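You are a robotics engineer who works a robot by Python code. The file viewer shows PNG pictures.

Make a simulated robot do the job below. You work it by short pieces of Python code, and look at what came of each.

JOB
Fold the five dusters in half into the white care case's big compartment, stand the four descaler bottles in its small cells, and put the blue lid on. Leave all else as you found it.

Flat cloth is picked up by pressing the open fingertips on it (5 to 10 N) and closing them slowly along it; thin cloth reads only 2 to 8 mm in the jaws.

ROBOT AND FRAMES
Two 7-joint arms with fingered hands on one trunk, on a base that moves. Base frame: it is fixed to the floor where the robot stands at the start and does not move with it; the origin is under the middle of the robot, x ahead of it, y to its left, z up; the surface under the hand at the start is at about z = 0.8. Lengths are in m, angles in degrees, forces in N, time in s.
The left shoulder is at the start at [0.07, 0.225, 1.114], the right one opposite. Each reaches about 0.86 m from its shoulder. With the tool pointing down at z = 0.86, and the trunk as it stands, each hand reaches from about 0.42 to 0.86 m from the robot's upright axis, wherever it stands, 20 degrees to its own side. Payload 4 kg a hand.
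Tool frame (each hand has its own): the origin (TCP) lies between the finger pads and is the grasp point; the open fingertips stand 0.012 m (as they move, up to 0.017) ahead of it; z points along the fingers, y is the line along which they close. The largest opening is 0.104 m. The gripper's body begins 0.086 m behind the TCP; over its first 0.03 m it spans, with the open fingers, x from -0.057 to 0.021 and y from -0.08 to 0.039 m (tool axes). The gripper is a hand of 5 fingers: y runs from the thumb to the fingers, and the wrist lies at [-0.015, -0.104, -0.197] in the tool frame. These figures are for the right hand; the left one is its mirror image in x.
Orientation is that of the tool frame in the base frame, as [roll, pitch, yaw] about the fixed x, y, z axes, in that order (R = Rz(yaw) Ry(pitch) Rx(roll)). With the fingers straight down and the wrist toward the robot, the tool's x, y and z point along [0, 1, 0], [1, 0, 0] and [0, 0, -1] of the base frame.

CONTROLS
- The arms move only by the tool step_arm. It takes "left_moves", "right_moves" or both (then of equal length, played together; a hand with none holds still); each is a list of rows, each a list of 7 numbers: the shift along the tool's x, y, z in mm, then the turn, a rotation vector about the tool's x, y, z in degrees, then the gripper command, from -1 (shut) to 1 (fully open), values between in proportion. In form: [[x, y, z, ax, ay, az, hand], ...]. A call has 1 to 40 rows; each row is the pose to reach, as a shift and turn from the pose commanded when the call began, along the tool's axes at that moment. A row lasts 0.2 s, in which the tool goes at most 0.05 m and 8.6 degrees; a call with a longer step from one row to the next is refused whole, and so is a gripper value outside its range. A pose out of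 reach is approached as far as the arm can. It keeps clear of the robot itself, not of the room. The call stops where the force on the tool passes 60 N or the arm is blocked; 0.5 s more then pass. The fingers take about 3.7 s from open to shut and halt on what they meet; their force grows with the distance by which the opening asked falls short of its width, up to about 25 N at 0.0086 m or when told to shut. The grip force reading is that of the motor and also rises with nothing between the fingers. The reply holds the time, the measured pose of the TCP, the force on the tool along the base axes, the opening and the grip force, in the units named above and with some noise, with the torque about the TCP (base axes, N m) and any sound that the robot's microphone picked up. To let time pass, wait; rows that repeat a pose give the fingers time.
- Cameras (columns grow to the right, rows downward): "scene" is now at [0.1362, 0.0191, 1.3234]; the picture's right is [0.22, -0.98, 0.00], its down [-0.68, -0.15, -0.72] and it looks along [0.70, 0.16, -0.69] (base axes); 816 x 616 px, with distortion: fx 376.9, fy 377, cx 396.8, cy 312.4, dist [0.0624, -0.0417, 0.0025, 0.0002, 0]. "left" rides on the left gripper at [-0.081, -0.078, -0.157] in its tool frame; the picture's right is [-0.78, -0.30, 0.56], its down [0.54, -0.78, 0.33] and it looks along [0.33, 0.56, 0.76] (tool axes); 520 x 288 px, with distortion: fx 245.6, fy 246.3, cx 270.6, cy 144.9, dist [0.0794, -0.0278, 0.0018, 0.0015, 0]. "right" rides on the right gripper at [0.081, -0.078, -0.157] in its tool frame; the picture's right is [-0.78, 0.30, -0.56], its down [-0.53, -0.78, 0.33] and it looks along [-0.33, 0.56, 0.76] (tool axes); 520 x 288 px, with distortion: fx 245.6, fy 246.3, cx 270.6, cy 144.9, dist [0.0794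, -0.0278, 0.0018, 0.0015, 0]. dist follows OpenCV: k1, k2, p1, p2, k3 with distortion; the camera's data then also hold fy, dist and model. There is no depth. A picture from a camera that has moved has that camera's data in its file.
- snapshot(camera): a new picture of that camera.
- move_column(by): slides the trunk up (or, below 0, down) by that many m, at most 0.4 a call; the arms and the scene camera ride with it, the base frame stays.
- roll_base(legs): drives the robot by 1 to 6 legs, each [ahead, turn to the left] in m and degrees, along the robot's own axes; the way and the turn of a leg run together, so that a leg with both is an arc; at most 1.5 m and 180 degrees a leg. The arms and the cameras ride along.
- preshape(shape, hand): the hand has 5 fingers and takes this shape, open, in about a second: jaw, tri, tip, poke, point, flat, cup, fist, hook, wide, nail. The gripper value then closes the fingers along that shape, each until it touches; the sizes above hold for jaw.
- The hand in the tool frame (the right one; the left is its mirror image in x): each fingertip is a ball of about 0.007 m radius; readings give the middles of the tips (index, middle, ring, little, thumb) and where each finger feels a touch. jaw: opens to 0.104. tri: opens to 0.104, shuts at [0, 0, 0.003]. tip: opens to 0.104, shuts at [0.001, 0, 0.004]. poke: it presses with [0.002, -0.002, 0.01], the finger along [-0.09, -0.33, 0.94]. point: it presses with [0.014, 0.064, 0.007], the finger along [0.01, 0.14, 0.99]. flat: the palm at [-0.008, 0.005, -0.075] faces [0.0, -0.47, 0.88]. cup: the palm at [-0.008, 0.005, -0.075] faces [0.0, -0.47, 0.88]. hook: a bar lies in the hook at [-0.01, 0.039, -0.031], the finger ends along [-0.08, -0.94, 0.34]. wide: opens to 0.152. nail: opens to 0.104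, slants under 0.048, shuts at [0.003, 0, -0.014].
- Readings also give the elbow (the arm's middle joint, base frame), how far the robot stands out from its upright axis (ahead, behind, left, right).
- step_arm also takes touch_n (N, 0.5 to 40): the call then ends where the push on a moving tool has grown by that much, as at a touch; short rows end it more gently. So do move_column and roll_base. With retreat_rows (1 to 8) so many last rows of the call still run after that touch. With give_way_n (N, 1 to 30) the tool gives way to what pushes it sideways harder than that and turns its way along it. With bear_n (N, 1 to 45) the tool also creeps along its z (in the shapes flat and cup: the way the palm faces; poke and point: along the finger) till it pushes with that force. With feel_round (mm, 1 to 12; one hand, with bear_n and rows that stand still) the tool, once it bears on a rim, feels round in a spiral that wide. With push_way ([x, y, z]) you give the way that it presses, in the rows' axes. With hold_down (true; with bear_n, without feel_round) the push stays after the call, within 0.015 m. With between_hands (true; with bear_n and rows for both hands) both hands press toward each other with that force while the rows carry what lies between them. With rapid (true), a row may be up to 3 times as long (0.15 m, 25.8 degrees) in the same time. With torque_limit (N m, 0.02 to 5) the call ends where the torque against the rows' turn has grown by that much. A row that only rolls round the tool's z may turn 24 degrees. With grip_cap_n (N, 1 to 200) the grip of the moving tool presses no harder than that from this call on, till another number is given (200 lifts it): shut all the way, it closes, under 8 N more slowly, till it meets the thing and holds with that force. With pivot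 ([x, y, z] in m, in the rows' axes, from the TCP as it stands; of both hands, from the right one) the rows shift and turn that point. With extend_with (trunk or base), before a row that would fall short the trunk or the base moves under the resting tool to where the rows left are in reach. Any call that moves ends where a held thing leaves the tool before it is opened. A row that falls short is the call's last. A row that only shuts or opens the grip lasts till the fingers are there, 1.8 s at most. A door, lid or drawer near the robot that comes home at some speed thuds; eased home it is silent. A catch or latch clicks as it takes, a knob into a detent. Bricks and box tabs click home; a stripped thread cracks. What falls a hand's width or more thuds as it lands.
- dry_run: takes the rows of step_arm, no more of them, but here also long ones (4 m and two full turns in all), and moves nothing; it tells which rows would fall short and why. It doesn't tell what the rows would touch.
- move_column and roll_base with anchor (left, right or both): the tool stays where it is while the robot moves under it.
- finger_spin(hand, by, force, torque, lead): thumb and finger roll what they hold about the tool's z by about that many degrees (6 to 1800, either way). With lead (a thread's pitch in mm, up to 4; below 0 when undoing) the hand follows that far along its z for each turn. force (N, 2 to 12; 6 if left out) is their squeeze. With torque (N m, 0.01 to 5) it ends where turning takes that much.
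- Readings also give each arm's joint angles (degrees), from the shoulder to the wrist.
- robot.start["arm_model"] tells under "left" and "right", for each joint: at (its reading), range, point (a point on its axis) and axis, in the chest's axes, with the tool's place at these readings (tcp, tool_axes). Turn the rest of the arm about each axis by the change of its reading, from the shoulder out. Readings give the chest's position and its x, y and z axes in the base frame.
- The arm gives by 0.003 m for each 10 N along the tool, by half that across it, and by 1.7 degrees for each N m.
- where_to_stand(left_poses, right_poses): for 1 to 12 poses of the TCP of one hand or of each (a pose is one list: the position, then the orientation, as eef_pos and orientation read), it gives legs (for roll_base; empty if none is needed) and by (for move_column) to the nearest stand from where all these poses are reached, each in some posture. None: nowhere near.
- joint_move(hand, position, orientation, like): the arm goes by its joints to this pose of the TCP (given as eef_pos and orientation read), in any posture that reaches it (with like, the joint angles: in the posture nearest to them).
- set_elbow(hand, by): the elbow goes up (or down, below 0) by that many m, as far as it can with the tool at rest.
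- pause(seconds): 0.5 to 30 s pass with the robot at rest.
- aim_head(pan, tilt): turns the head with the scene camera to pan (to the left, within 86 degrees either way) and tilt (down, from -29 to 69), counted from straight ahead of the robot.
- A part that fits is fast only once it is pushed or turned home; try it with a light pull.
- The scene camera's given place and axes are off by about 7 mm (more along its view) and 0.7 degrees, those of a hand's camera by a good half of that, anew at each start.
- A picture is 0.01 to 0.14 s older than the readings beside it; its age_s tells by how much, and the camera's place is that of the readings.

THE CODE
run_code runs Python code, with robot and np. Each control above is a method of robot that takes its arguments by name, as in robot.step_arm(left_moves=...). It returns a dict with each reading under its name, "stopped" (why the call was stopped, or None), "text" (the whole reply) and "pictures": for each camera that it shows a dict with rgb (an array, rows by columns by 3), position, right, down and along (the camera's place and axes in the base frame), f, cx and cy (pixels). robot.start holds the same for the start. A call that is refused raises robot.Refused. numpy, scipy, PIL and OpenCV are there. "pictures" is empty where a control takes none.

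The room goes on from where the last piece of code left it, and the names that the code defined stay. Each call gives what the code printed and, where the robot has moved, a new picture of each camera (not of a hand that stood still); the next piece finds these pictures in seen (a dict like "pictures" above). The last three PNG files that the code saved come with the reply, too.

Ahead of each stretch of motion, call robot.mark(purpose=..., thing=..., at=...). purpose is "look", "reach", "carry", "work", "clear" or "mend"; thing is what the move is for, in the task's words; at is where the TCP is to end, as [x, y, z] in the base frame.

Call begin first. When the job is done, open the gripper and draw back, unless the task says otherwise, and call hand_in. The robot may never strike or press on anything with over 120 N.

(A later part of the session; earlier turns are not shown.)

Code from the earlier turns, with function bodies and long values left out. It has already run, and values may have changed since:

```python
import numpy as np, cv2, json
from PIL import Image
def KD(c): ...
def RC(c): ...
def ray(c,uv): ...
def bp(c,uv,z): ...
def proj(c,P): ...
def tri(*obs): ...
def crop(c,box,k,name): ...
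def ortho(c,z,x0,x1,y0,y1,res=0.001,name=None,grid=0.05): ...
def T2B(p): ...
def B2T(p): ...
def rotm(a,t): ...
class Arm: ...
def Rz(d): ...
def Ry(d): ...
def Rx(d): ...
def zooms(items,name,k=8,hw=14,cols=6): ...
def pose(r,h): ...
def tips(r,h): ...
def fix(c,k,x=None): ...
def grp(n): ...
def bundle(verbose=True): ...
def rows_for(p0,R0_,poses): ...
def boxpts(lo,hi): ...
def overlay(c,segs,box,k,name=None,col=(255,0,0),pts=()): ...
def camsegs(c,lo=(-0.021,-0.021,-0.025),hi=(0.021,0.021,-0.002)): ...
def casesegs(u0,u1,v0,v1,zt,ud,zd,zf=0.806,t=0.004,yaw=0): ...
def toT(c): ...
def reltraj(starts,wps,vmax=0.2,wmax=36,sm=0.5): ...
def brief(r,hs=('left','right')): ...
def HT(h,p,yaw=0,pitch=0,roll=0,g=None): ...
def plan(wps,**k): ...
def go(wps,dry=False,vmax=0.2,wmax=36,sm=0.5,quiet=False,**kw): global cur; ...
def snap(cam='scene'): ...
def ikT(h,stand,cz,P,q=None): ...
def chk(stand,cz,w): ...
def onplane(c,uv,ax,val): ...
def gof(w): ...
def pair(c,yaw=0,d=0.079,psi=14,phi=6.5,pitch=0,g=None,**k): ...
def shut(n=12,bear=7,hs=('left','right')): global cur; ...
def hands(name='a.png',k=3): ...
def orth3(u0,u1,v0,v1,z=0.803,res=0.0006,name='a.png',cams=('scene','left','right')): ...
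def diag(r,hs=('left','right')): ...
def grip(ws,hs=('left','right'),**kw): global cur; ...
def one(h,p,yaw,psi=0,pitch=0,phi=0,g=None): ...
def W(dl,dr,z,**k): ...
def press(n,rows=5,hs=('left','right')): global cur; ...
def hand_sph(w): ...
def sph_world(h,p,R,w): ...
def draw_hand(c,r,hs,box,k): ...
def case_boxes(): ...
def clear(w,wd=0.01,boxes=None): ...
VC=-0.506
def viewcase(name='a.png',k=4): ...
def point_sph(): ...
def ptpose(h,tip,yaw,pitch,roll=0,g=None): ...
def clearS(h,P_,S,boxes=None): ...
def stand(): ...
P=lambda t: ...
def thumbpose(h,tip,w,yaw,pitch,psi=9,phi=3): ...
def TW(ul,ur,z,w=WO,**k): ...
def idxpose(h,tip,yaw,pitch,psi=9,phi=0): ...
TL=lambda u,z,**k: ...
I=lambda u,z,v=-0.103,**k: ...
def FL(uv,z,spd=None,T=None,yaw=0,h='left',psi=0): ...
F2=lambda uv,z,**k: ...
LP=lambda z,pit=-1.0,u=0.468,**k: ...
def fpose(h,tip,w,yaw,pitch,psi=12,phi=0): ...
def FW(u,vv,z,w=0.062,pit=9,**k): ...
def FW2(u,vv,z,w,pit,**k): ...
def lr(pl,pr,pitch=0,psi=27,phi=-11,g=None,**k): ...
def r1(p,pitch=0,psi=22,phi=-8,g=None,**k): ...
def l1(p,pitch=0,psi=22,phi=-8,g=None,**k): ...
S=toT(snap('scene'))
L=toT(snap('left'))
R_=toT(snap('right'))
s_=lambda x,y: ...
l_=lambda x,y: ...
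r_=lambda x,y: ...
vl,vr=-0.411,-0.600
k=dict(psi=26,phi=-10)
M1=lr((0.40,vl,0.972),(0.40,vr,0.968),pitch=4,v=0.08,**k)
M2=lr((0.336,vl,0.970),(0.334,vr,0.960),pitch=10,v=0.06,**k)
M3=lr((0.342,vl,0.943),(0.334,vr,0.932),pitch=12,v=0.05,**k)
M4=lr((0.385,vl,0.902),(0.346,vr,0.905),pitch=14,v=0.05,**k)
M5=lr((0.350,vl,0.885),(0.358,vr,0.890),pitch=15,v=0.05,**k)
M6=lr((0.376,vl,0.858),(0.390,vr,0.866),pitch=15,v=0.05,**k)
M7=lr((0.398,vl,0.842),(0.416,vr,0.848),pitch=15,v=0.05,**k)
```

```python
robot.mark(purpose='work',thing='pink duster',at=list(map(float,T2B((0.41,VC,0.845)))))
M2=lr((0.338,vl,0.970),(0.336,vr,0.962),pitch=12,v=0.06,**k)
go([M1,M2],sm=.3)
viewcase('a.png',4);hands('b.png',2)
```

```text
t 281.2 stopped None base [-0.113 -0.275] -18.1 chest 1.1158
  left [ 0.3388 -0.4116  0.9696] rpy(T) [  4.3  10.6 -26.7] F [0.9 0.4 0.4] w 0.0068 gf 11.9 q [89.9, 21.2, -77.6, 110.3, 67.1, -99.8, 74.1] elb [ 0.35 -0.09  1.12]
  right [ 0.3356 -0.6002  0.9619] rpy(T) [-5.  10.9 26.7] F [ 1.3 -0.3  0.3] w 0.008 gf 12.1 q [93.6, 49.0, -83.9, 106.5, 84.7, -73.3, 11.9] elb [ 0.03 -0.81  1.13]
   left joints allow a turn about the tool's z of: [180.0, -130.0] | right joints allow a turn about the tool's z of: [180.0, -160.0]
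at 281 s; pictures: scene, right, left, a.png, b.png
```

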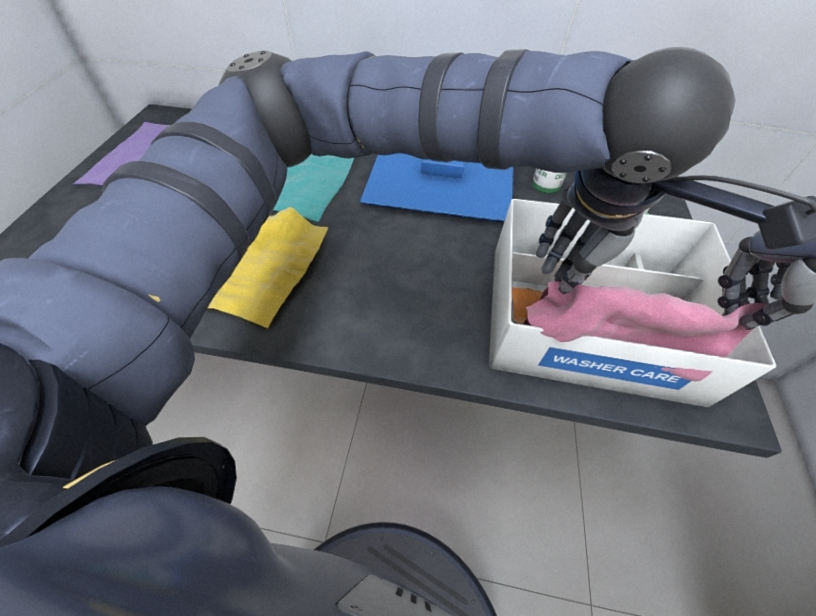

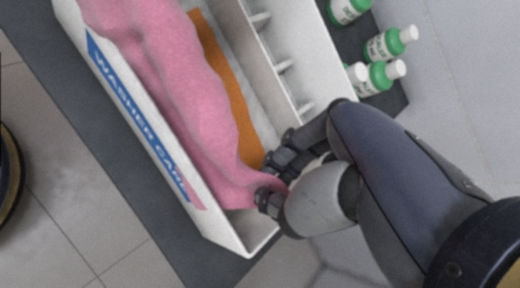

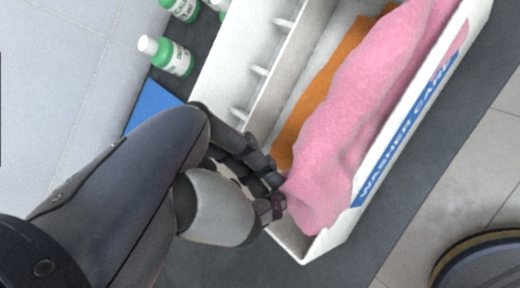

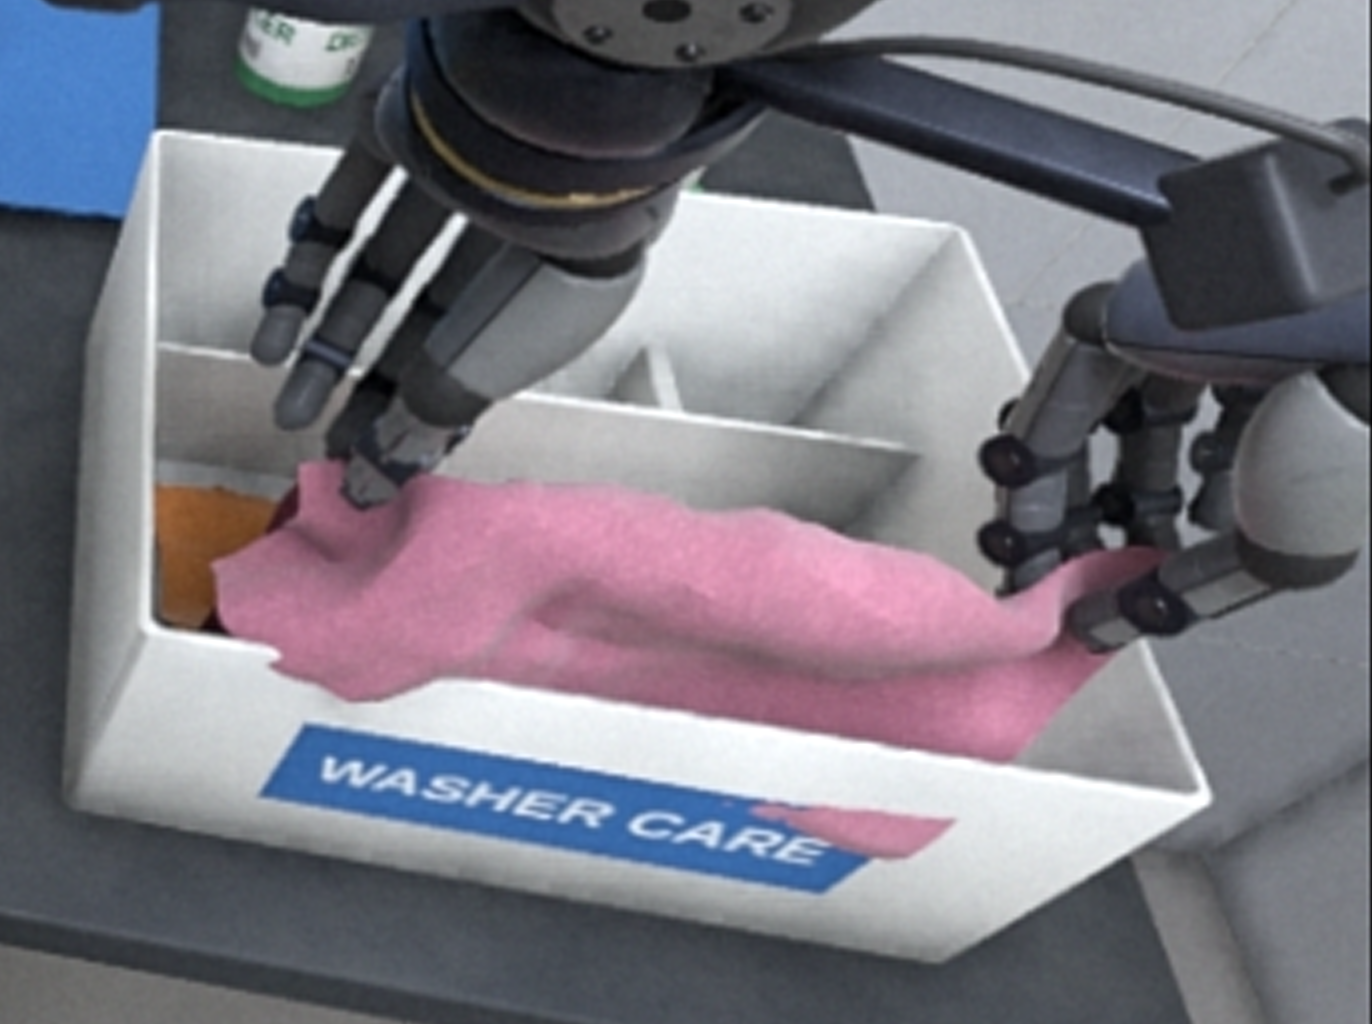

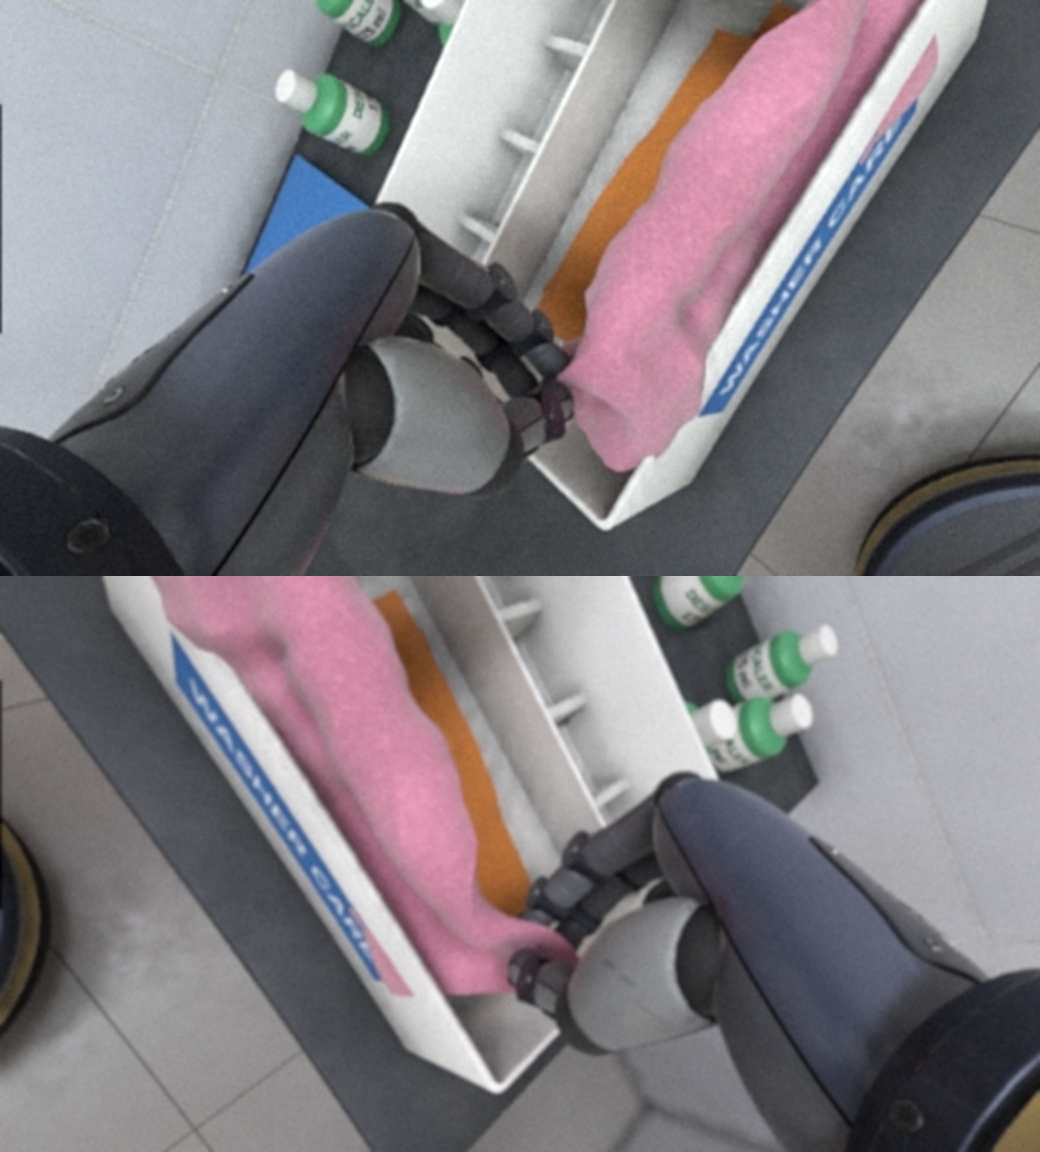

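```python
S=toT(snap('scene'));L=toT(snap('left'));R_=toT(snap('right'))
Image.fromarray(overlay(S,[],(510,270,780,400),6)).save('a.png')
Image.fromarray(np.hstack([overlay(L,[],(380,0,500,120),7),overlay(R_,[],(150,130,270,250),7)])).save('b.png')
Image.fromarray(np.hstack([overlay(L,[],(270,140,390,260),7),overlay(R_,[],(50,0,170,120),7)])).save('c.png')
print(tri((S,(712,373)),(L,(468,17.5)),(R_,(206,210))))
```

```text
(array([ 0.3056, -0.6049,  0.8863]), [0.0013, 0.0007, 0.001])
at 281 s; pictures: a.png, b.png, c.png
```

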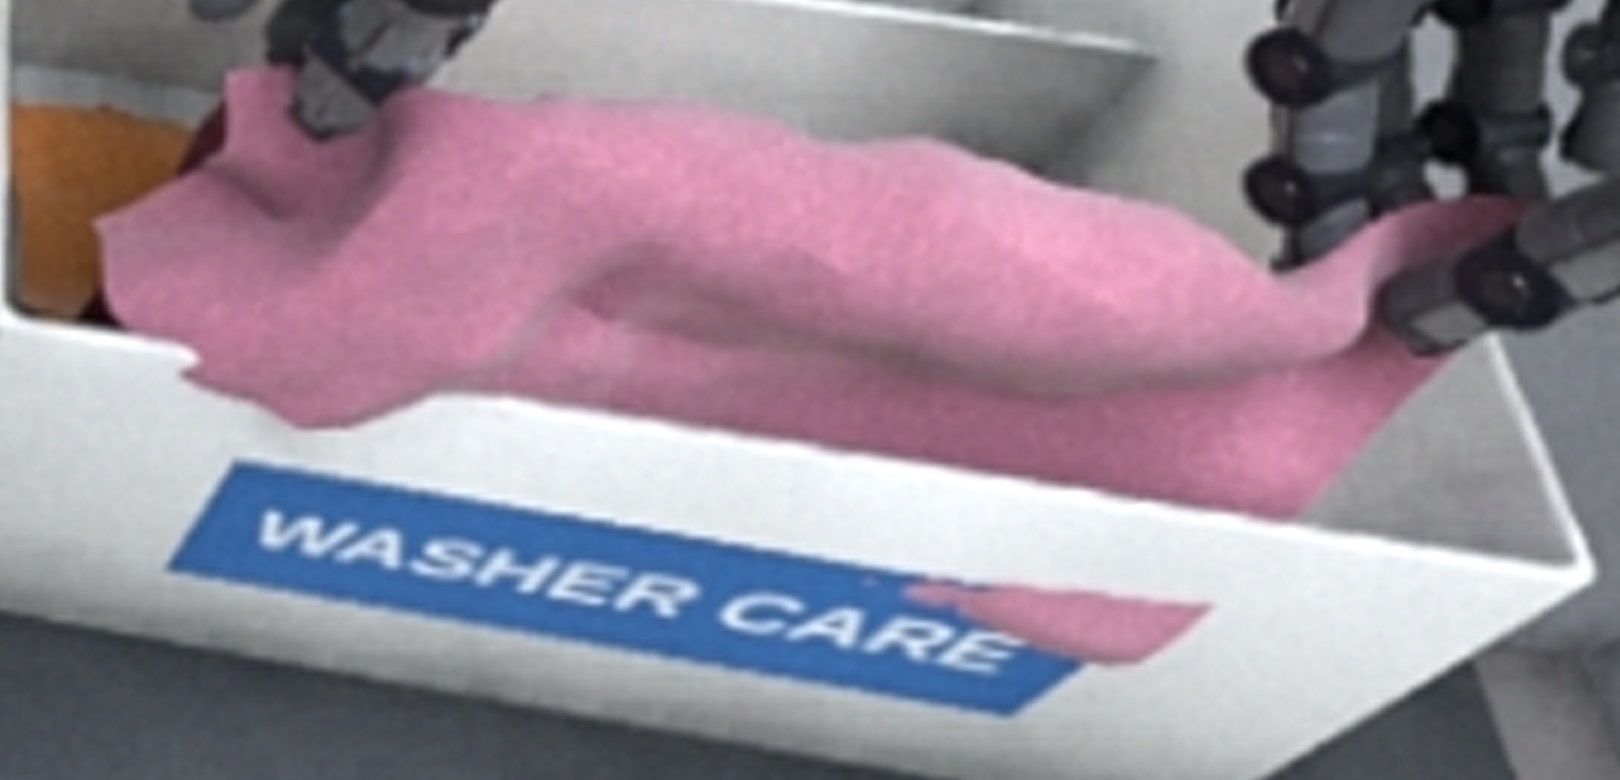

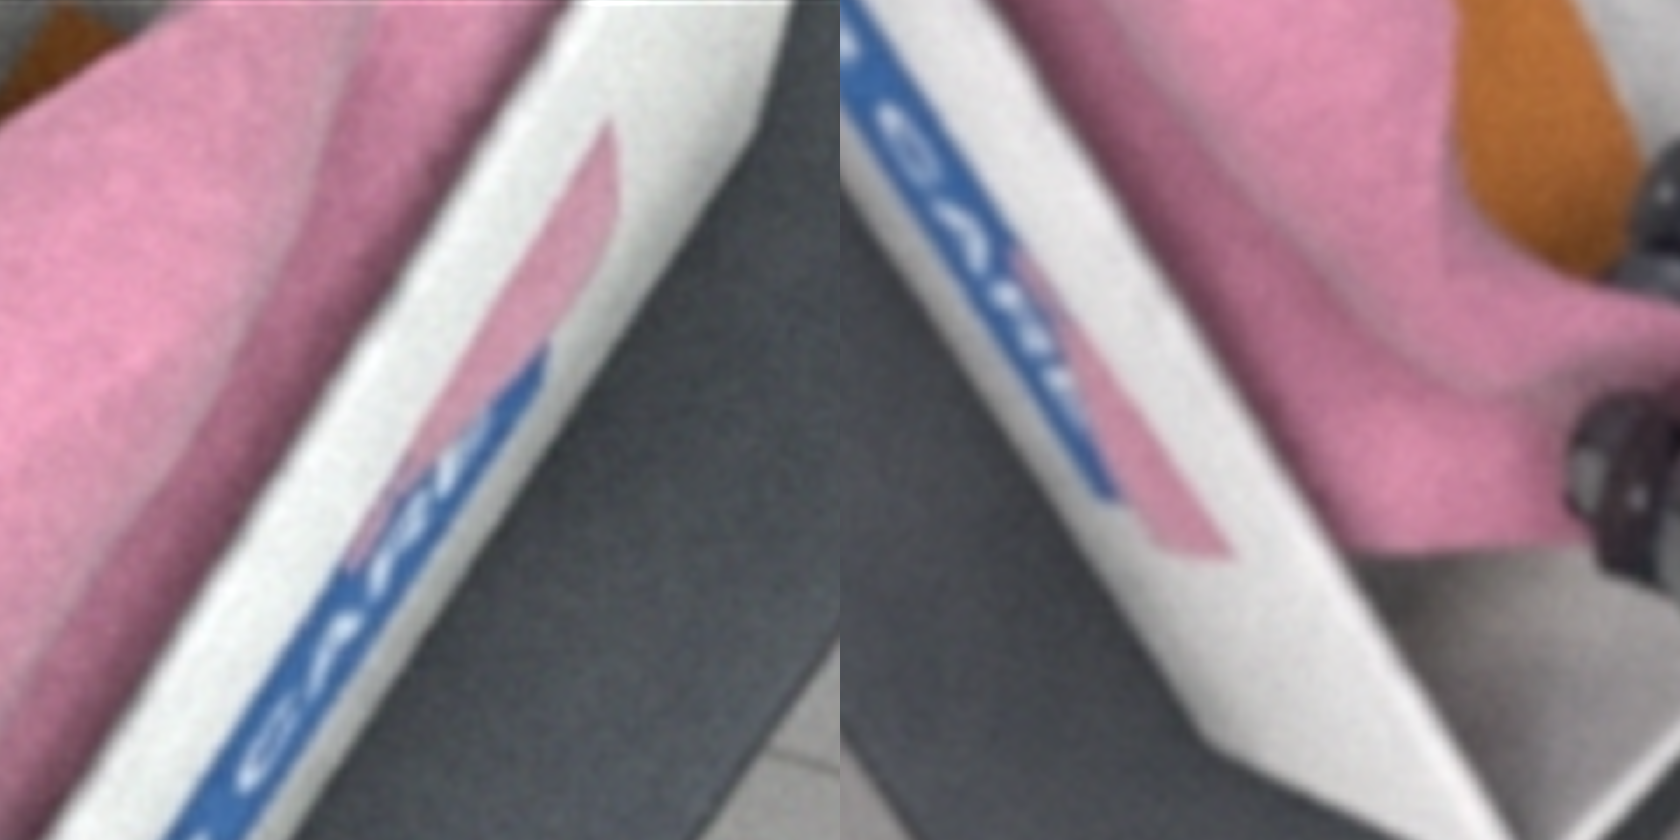

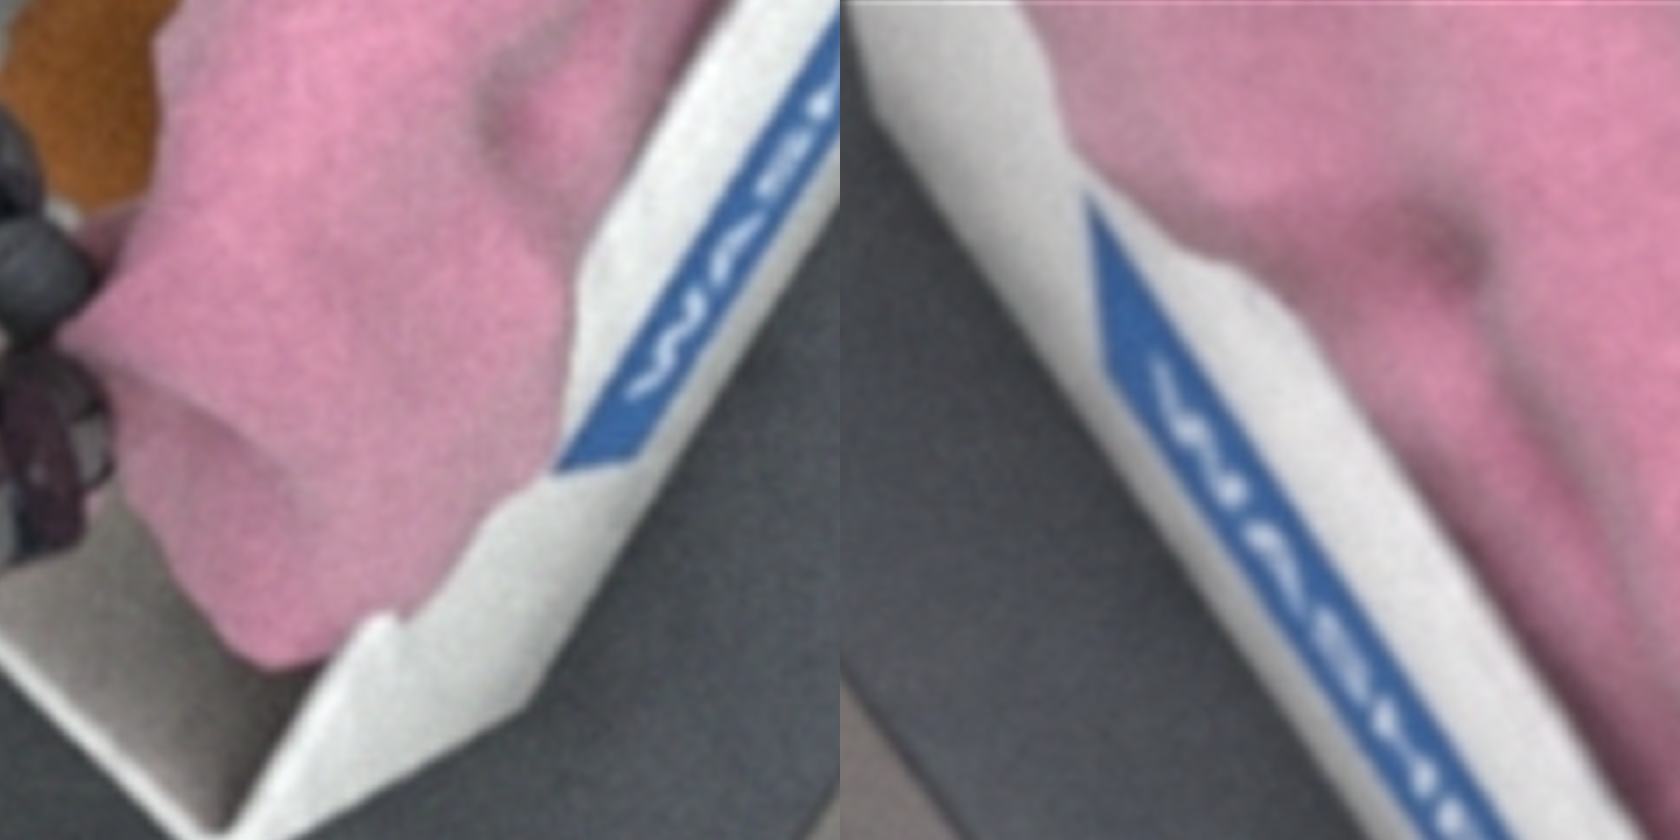

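```python
robot.mark(purpose='mend',thing='pink duster',at=list(map(float,T2B((0.40,VC,1.03)))))
N1=lr((0.340,vl,1.00),(0.338,vr,1.00),pitch=10,v=0.05,**k)
N2=lr((0.350,vl,1.03),(0.348,vr,1.03),pitch=6,v=0.06,psi=22,phi=-7)
N3=lr((0.40,-0.408,1.03),(0.40,-0.603,1.03),pitch=0,v=0.06,psi=12,phi=-1)
for w in (N1,N2,N3): print(clear(w))
go([N1,N2,N3],sm=.3)
S=toT(snap('scene'));L=toT(snap('left'));R_=toT(snap('right'))
Image.fromarray(overlay(S,[],(490,170,816,410),5)).save('a.png');hands('b.png',2)
```

```text
{'near': 74, 'far': 183, 'R': 81, 'L': 81, 'div': 166, 'floor': 181, 'hands': 20}
{'near': 105, 'far': 196, 'R': 109, 'L': 109, 'div': 188, 'floor': 212, 'hands': 17}
{'near': 125, 'far': 162, 'R': 107, 'L': 107, 'div': 164, 'floor': 214, 'hands': 15}
t 284.9 stopped None base [-0.113 -0.275] -18.1 chest 1.1162
  left [ 0.3997 -0.4079  1.0309] rpy(T) [  1.2   0.3 -12. ] F [-0.9 -0.2 -2.3] w 0.0068 gf 11.9 q [100.5, 23.3, -81.9, 105.7, 65.6, -98.4, 84.1] elb [ 0.35 -0.07  1.18]
  right [ 0.3997 -0.6034  1.0304] rpy(T) [-0.8 -0.1 12. ] F [-1.5 -1.  -1.2] w 0.008 gf 12.1 q [96.5, 45.1, -79.3, 98.0, 81.2, -70.8, 24.4] elb [ 0.05 -0.8   1.15]
   left joints allow a turn about the tool's z of: [180.0, -130.0] | right joints allow a turn about the tool's z of: [160.0, -110.0]
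at 286 s; pictures: scene, right, left, a.png, b.png
```

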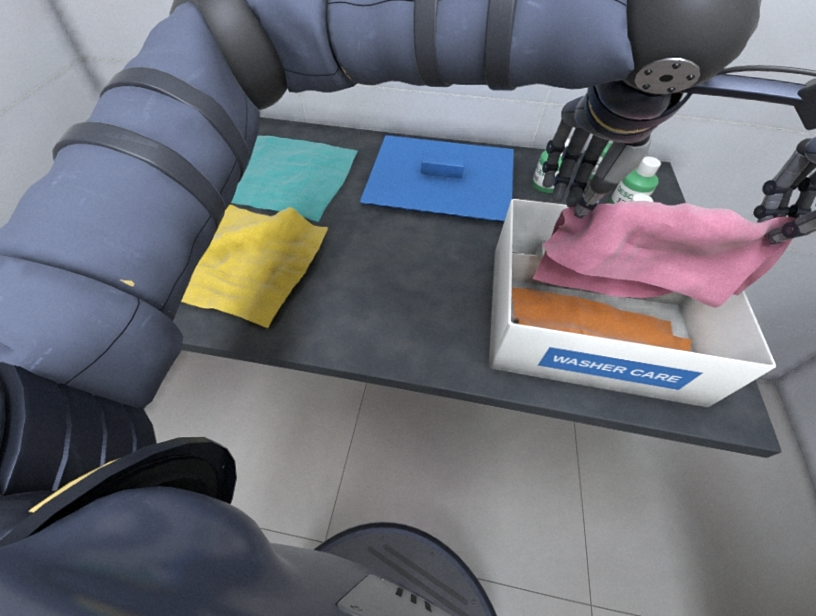

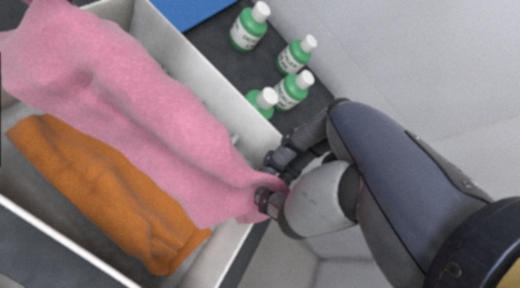

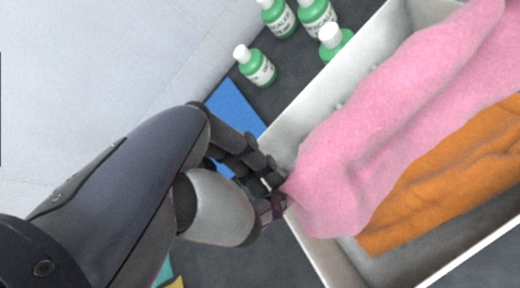

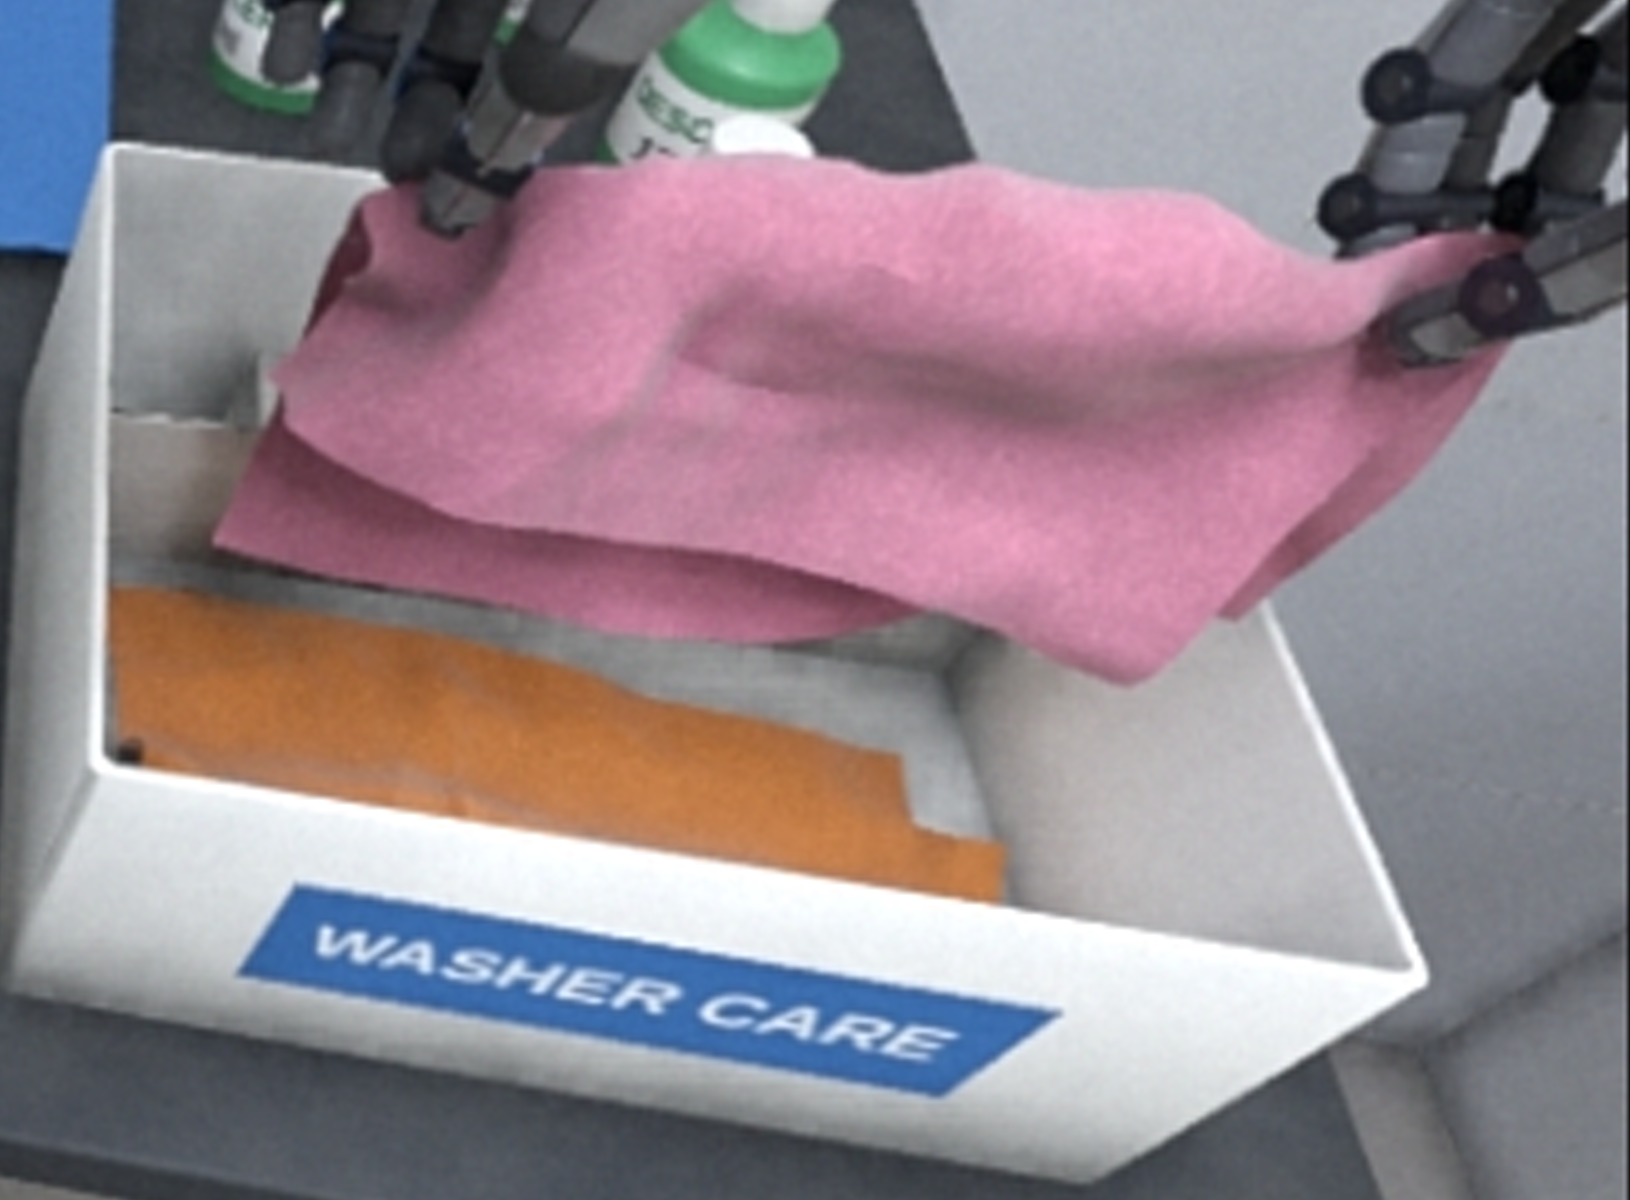

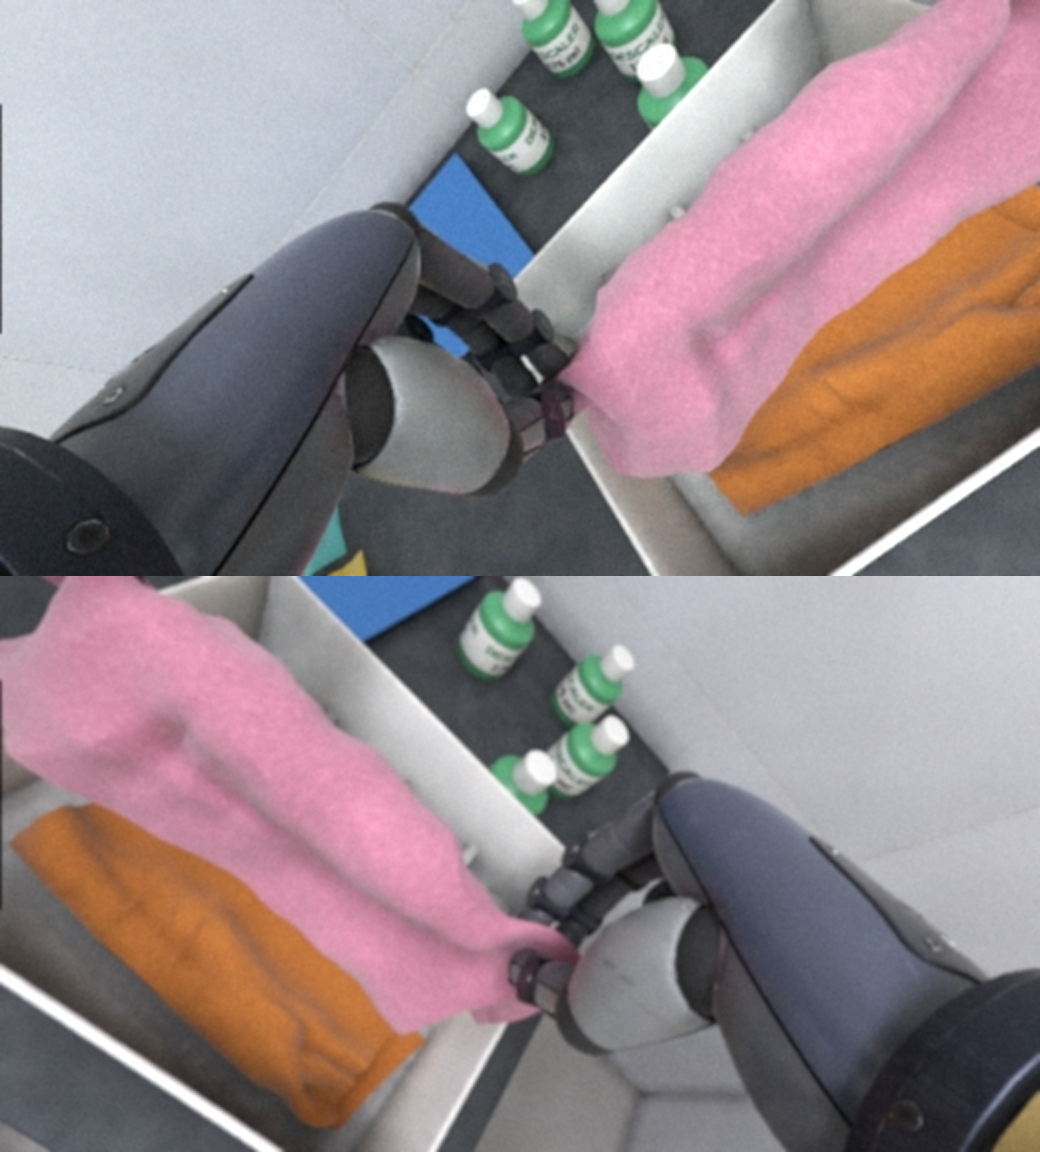

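```python
s_=lambda x,y:(S,(490+x/5,170+y/5));l_=lambda x,y:(L,(x/2,y/2));r_=lambda x,y:(R_,(x/2,(y-576)/2))
print('near R',tri(s_(1130,687),r_(405,1035)))
print('far R',tri(s_(1235,620),r_(478,1022)))
print('near L',tri(s_(285,418),l_(625,476)),tri(s_(272,378),l_(625,476)))
print('near L2',tri(s_(455,515),l_(708,473),r_(15,755)))
for u in (0.39,0.40,0.41,0.42): print(u,np.round(onplane(S,[s_(215,543)[1],s_(700,640)[1],s_(920,608)[1]],0,u),3).tolist())
for u in (0.36,0.37,0.38): print(u,np.round(onplane(S,[s_(740,548)[1],s_(920,608)[1]],0,u),3).tolist())
for z in (0.95,0.96,0.97): print(z,np.round(onplane(L,[l_(830,322)[1],l_(940,237)[1]],2,z),3).tolist())
print('ridge',tri(s_(990,168),l_(722,168)),tri(s_(1205,197),l_(835,65),r_(457,845)))
```

```text
near R (array([ 0.376 , -0.6061,  0.9243]), [0.0008, 0.0008])
far R (array([ 0.4053, -0.6375,  0.9244]), [0.0003, 0.0003])
near L (array([ 0.3752, -0.3901,  0.9715]), [0.0025, 0.0025]) (array([ 0.377 , -0.388 ,  0.9771]), [0.0074, 0.0074])
near L2 (array([ 0.3548, -0.426 ,  0.9701]), [0.0009, 0.0031, 0.0025])
0.39 [[0.39, -0.39, 0.912], [0.39, -0.518, 0.903], [0.39, -0.558, 0.927]]
0.4 [[0.4, -0.393, 0.901], [0.4, -0.524, 0.892], [0.4, -0.566, 0.917]]
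0.41 [[0.41, -0.396, 0.891], [0.41, -0.531, 0.881], [0.41, -0.574, 0.907]]
0.42 [[0.42, -0.399, 0.881], [0.42, -0.538, 0.871], [0.42, -0.582, 0.897]]
0.36 [[0.36, -0.491, 0.968], [0.36, -0.535, 0.957]]
0.37 [[0.37, -0.497, 0.958], [0.37, -0.543, 0.947]]
0.38 [[0.38, -0.504, 0.948], [0.38, -0.551, 0.937]]
0.95 [[0.375, -0.501, 0.95], [0.374, -0.552, 0.95]]
0.96 [[0.372, -0.5, 0.96], [0.371, -0.549, 0.96]]
0.97 [[0.369, -0.499, 0.97], [0.368, -0.546, 0.97]]
ridge (array([ 0.4024, -0.5064,  1.0468]), [0.0017, 0.0017]) (array([ 0.4033, -0.5496,  1.0442]), [0.0015, 0.0025, 0.0013])
at 286 s; pictures: none, as the robot has not moved
```

```python
def lr2(pl,pr,pitch=0,psi=27,phi=-11,g=None,**k):
    f=lambda x:x if np.ndim(x) else (x,x)
    pt,ps,ph=f(pitch),f(psi),f(phi)
    return dict(left=one('left',pl,0,psi=ps[0],phi=ph[0],pitch=pt[0],g=g),right=one('right',pr,0,psi=ps[1],phi=ph[1],pitch=pt[1],g=g),**k)
vl,vr=-0.409,-0.603
O1=lr2((0.362,vl,0.99),(0.354,vr,0.98),pitch=1,psi=12,phi=-1,v=0.08)
O2=lr2((0.360,vl,0.960),(0.352,vr,0.945),pitch=2,psi=12,phi=-1,v=0.05)
O3=lr2((0.375,vl,0.935),(0.353,vr,0.925),pitch=4,psi=13,phi=-2,v=0.04)
O4=lr2((0.398,vl-0.002,0.905),(0.368,vr+0.002,0.905),pitch=6,psi=19,phi=-6,v=0.04)
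O5=lr2((0.382,vl-0.003,0.878),(0.392,vr+0.003,0.885),pitch=8,psi=24,phi=-9,v=0.04)
O6=lr2((0.392,vl-0.003,0.858),(0.408,vr+0.003,0.868),pitch=8,psi=24,phi=-9,v=0.04)
O7=lr2((0.408,vl-0.003,0.843),(0.416,vr+0.003,0.850),pitch=5,psi=24,phi=-9,v=0.04)
for w in (O1,O2,O3,O4,O5,O6,O7): print(clear(w))
print(clear(O7,0.03))
robot.mark(purpose='work',thing='pink duster',at=list(map(float,T2B((0.41,VC,0.845)))))
go([O1,O2,O3,O4],sm=.3)
viewcase('a.png',4);hands('b.png',2)
```

```text
{'near': 58, 'far': 167, 'R': 59, 'L': 68, 'div': 146, 'floor': 164, 'hands': 16}
{'near': 29, 'far': 154, 'R': 28, 'L': 40, 'div': 121, 'floor': 129, 'hands': 18}
{'near': 16, 'far': 127, 'R': 10, 'L': 19, 'div': 96, 'floor': 108, 'hands': 21}
{'near': 20, 'far': 91, 'R': 5, 'L': 5, 'div': 58, 'floor': 87, 'hands': 22}
{'near': 29, 'far': 91, 'R': 9, 'L': 9, 'div': 49, 'floor': 60, 'hands': 17}
{'near': 38, 'far': 75, 'R': 9, 'L': 9, 'div': 25, 'floor': 40, 'hands': 20}
{'near': 49, 'far': 69, 'R': 9, 'L': 9, 'div': 11, 'floor': 25, 'hands': 16}
{'near': 48, 'far': 66, 'R': 13, 'L': 13, 'div': 6, 'floor': 24, 'hands': 16}
t 289.7 stopped None base [-0.113 -0.275] -18.1 chest 1.1163
  left [ 0.3989 -0.4107  0.9046] rpy(T) [  3.8   5.3 -19. ] F [-0.2 -0.2 -1.9] w 0.0068 gf 12.0 q [90.3, 23.8, -91.2, 105.6, 58.0, -87.3, 80.7] elb [ 0.35 -0.07  1.12]
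  right [ 0.3681 -0.6018  0.9044] rpy(T) [-4.4  5.4 18.9] F [-0.1 -1.4  0.7] w 0.008 gf 12.0 q [87.1, 48.2, -87.2, 104.9, 73.1, -62.8, 21.5] elb [ 0.03 -0.81  1.11]
   left joints allow a turn about the tool's z of: [200.0, -130.0] | right joints allow a turn about the tool's z of: [170.0, -170.0]
at 290 s; pictures: scene, right, left, a.png, b.png
```

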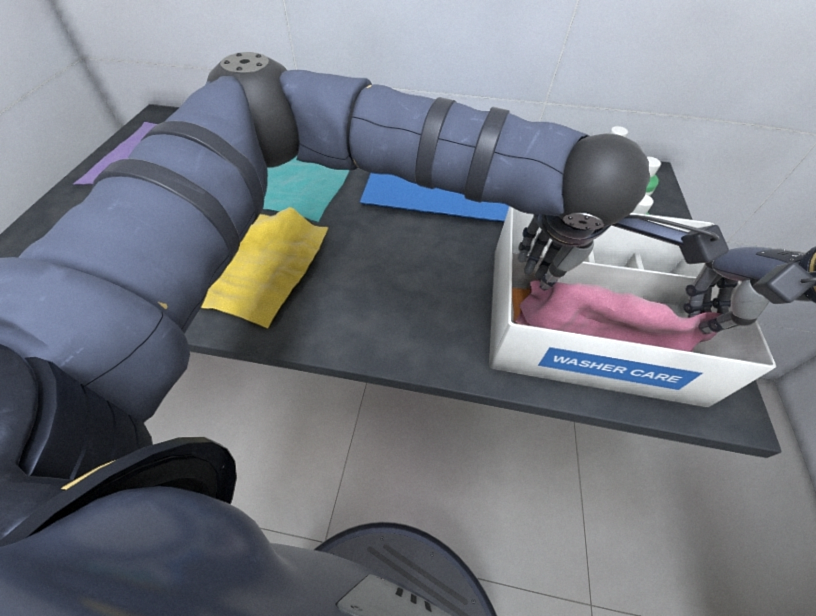

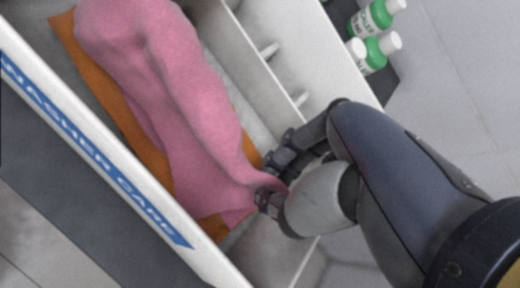

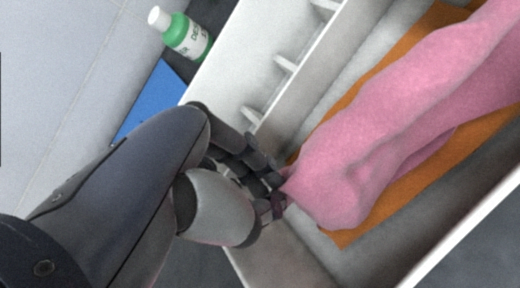

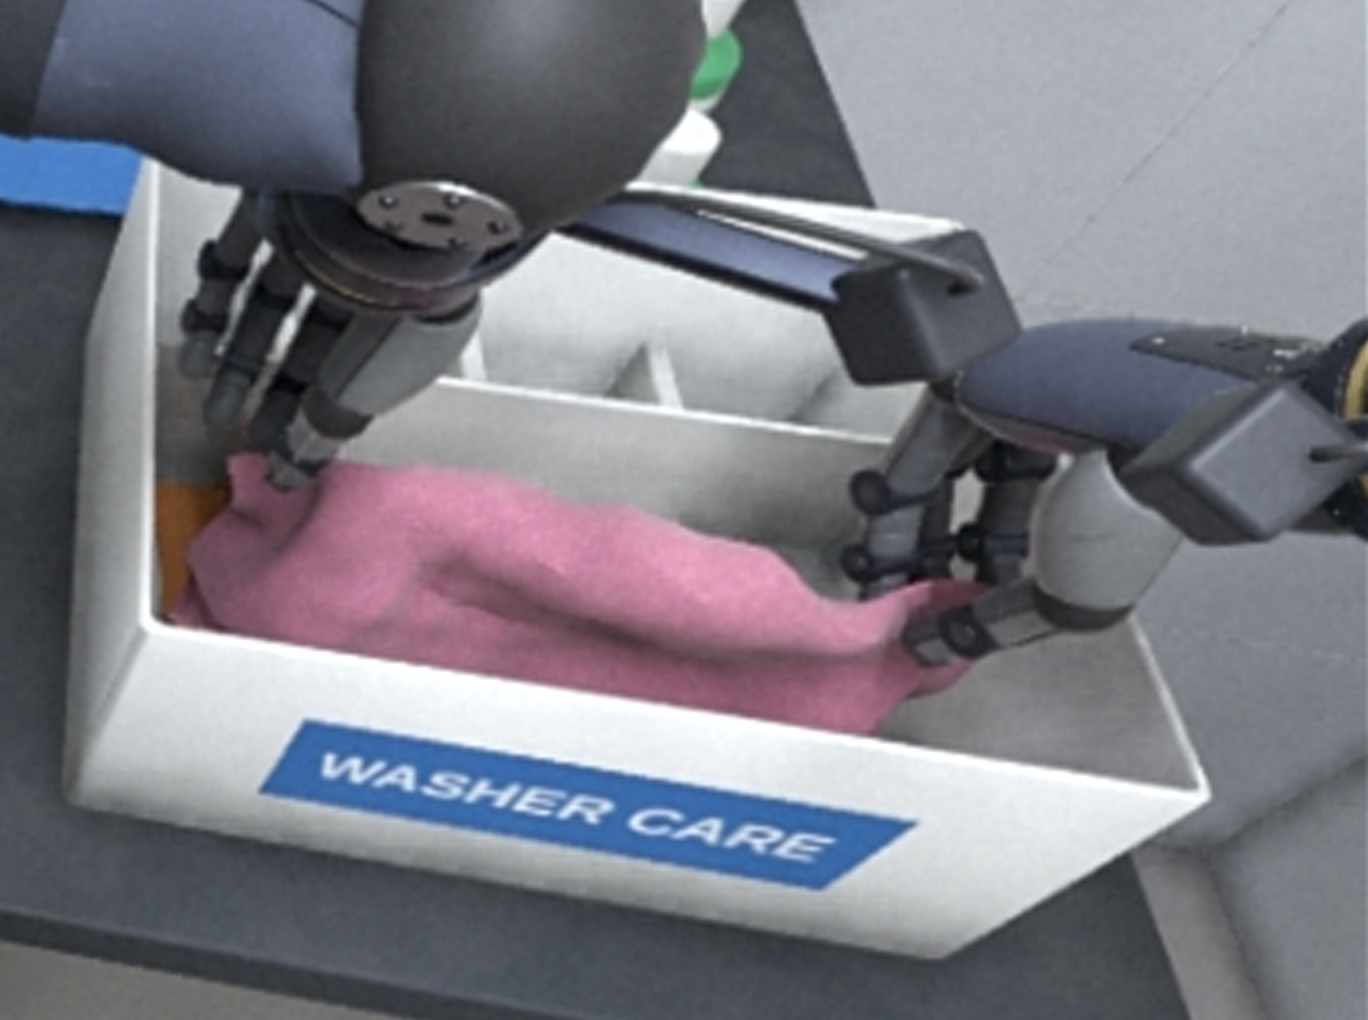

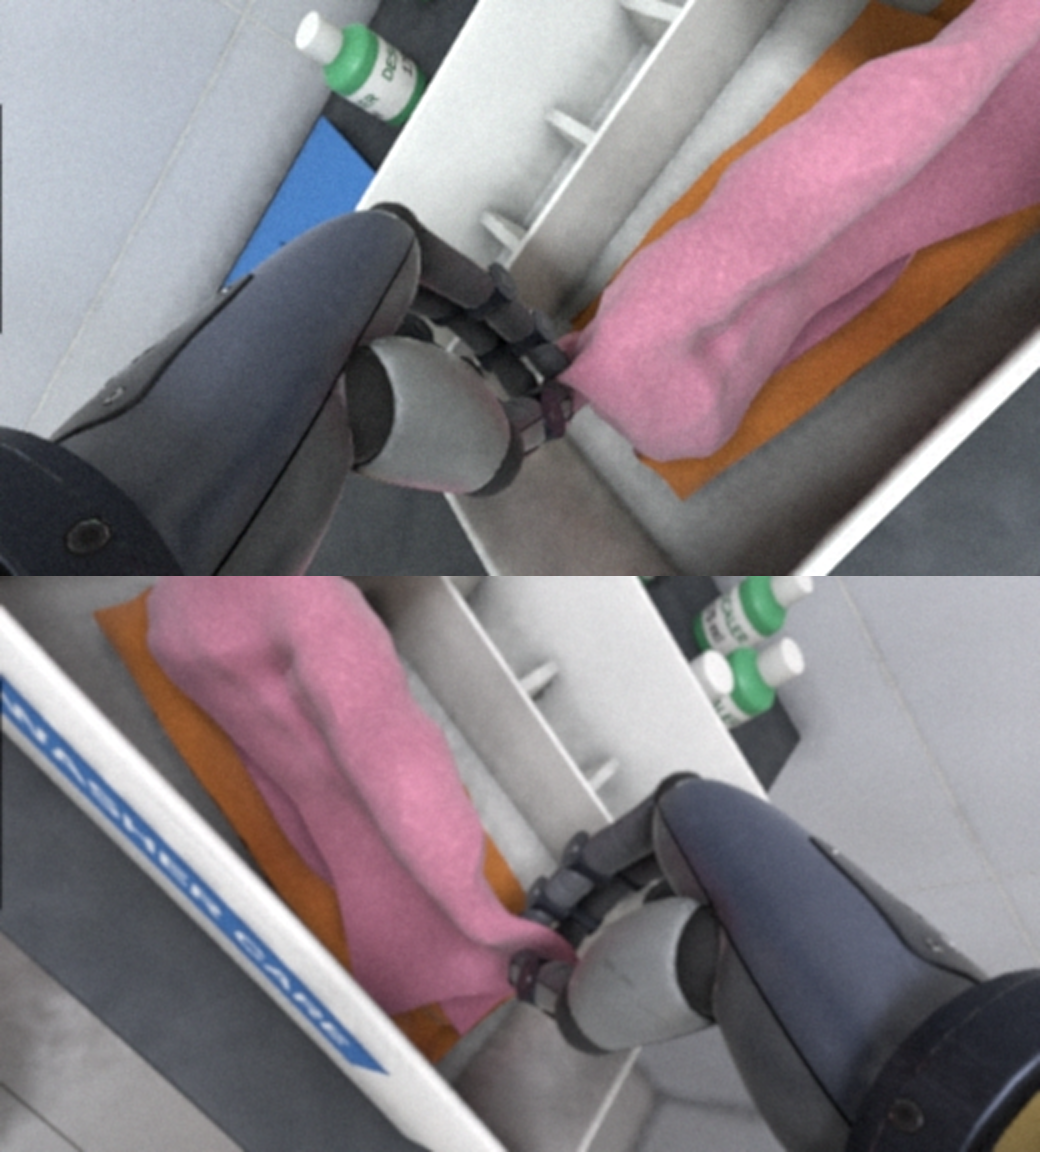

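```python
O5=lr2((0.384,vl-0.003,0.885),(0.400,vr+0.003,0.897),pitch=8,psi=23,phi=-8,v=0.04)
O6=lr2((0.392,vl-0.003,0.862),(0.414,vr+0.003,0.874),pitch=8,psi=24,phi=-9,v=0.04)
O7=lr2((0.408,vl-0.003,0.846),(0.418,vr+0.003,0.852),pitch=4,psi=24,phi=-9,v=0.04)
for w in (O5,O6,O7): print(clear(w))
go([O5,O6,O7],sm=.3)
viewcase('a.png',4);hands('b.png',2)
```

```text
{'near': 33, 'far': 85, 'R': 9, 'L': 9, 'div': 49, 'floor': 67, 'hands': 21}
{'near': 38, 'far': 69, 'R': 9, 'L': 9, 'div': 24, 'floor': 44, 'hands': 24}
{'near': 50, 'far': 68, 'R': 9, 'L': 9, 'div': 11, 'floor': 28, 'hands': 17}
t 292.6 stopped None base [-0.113 -0.275] -18.1 chest 1.1163
  left [ 0.4074 -0.4115  0.8459] rpy(T) [  7.7   3.9 -23.9] F [-0.5 -0.2 -1.2] w 0.0068 gf 12.3 q [85.3, 22.6, -96.2, 103.4, 49.8, -82.6, 77.2] elb [ 0.35 -0.08  1.09]
  right [ 0.4184 -0.5995  0.852 ] rpy(T) [-7.1  3.9 24.2] F [-0.8 -0.4 -0.2] w 0.008 gf 12.5 q [81.3, 41.2, -88.1, 93.3, 69.8, -55.2, 11.8] elb [ 0.06 -0.78  1.08]
   left joints allow a turn about the tool's z of: [170.0, -130.0] | right joints allow a turn about the tool's z of: [180.0, -110.0]
at 293 s; pictures: scene, right, left, a.png, b.png
```

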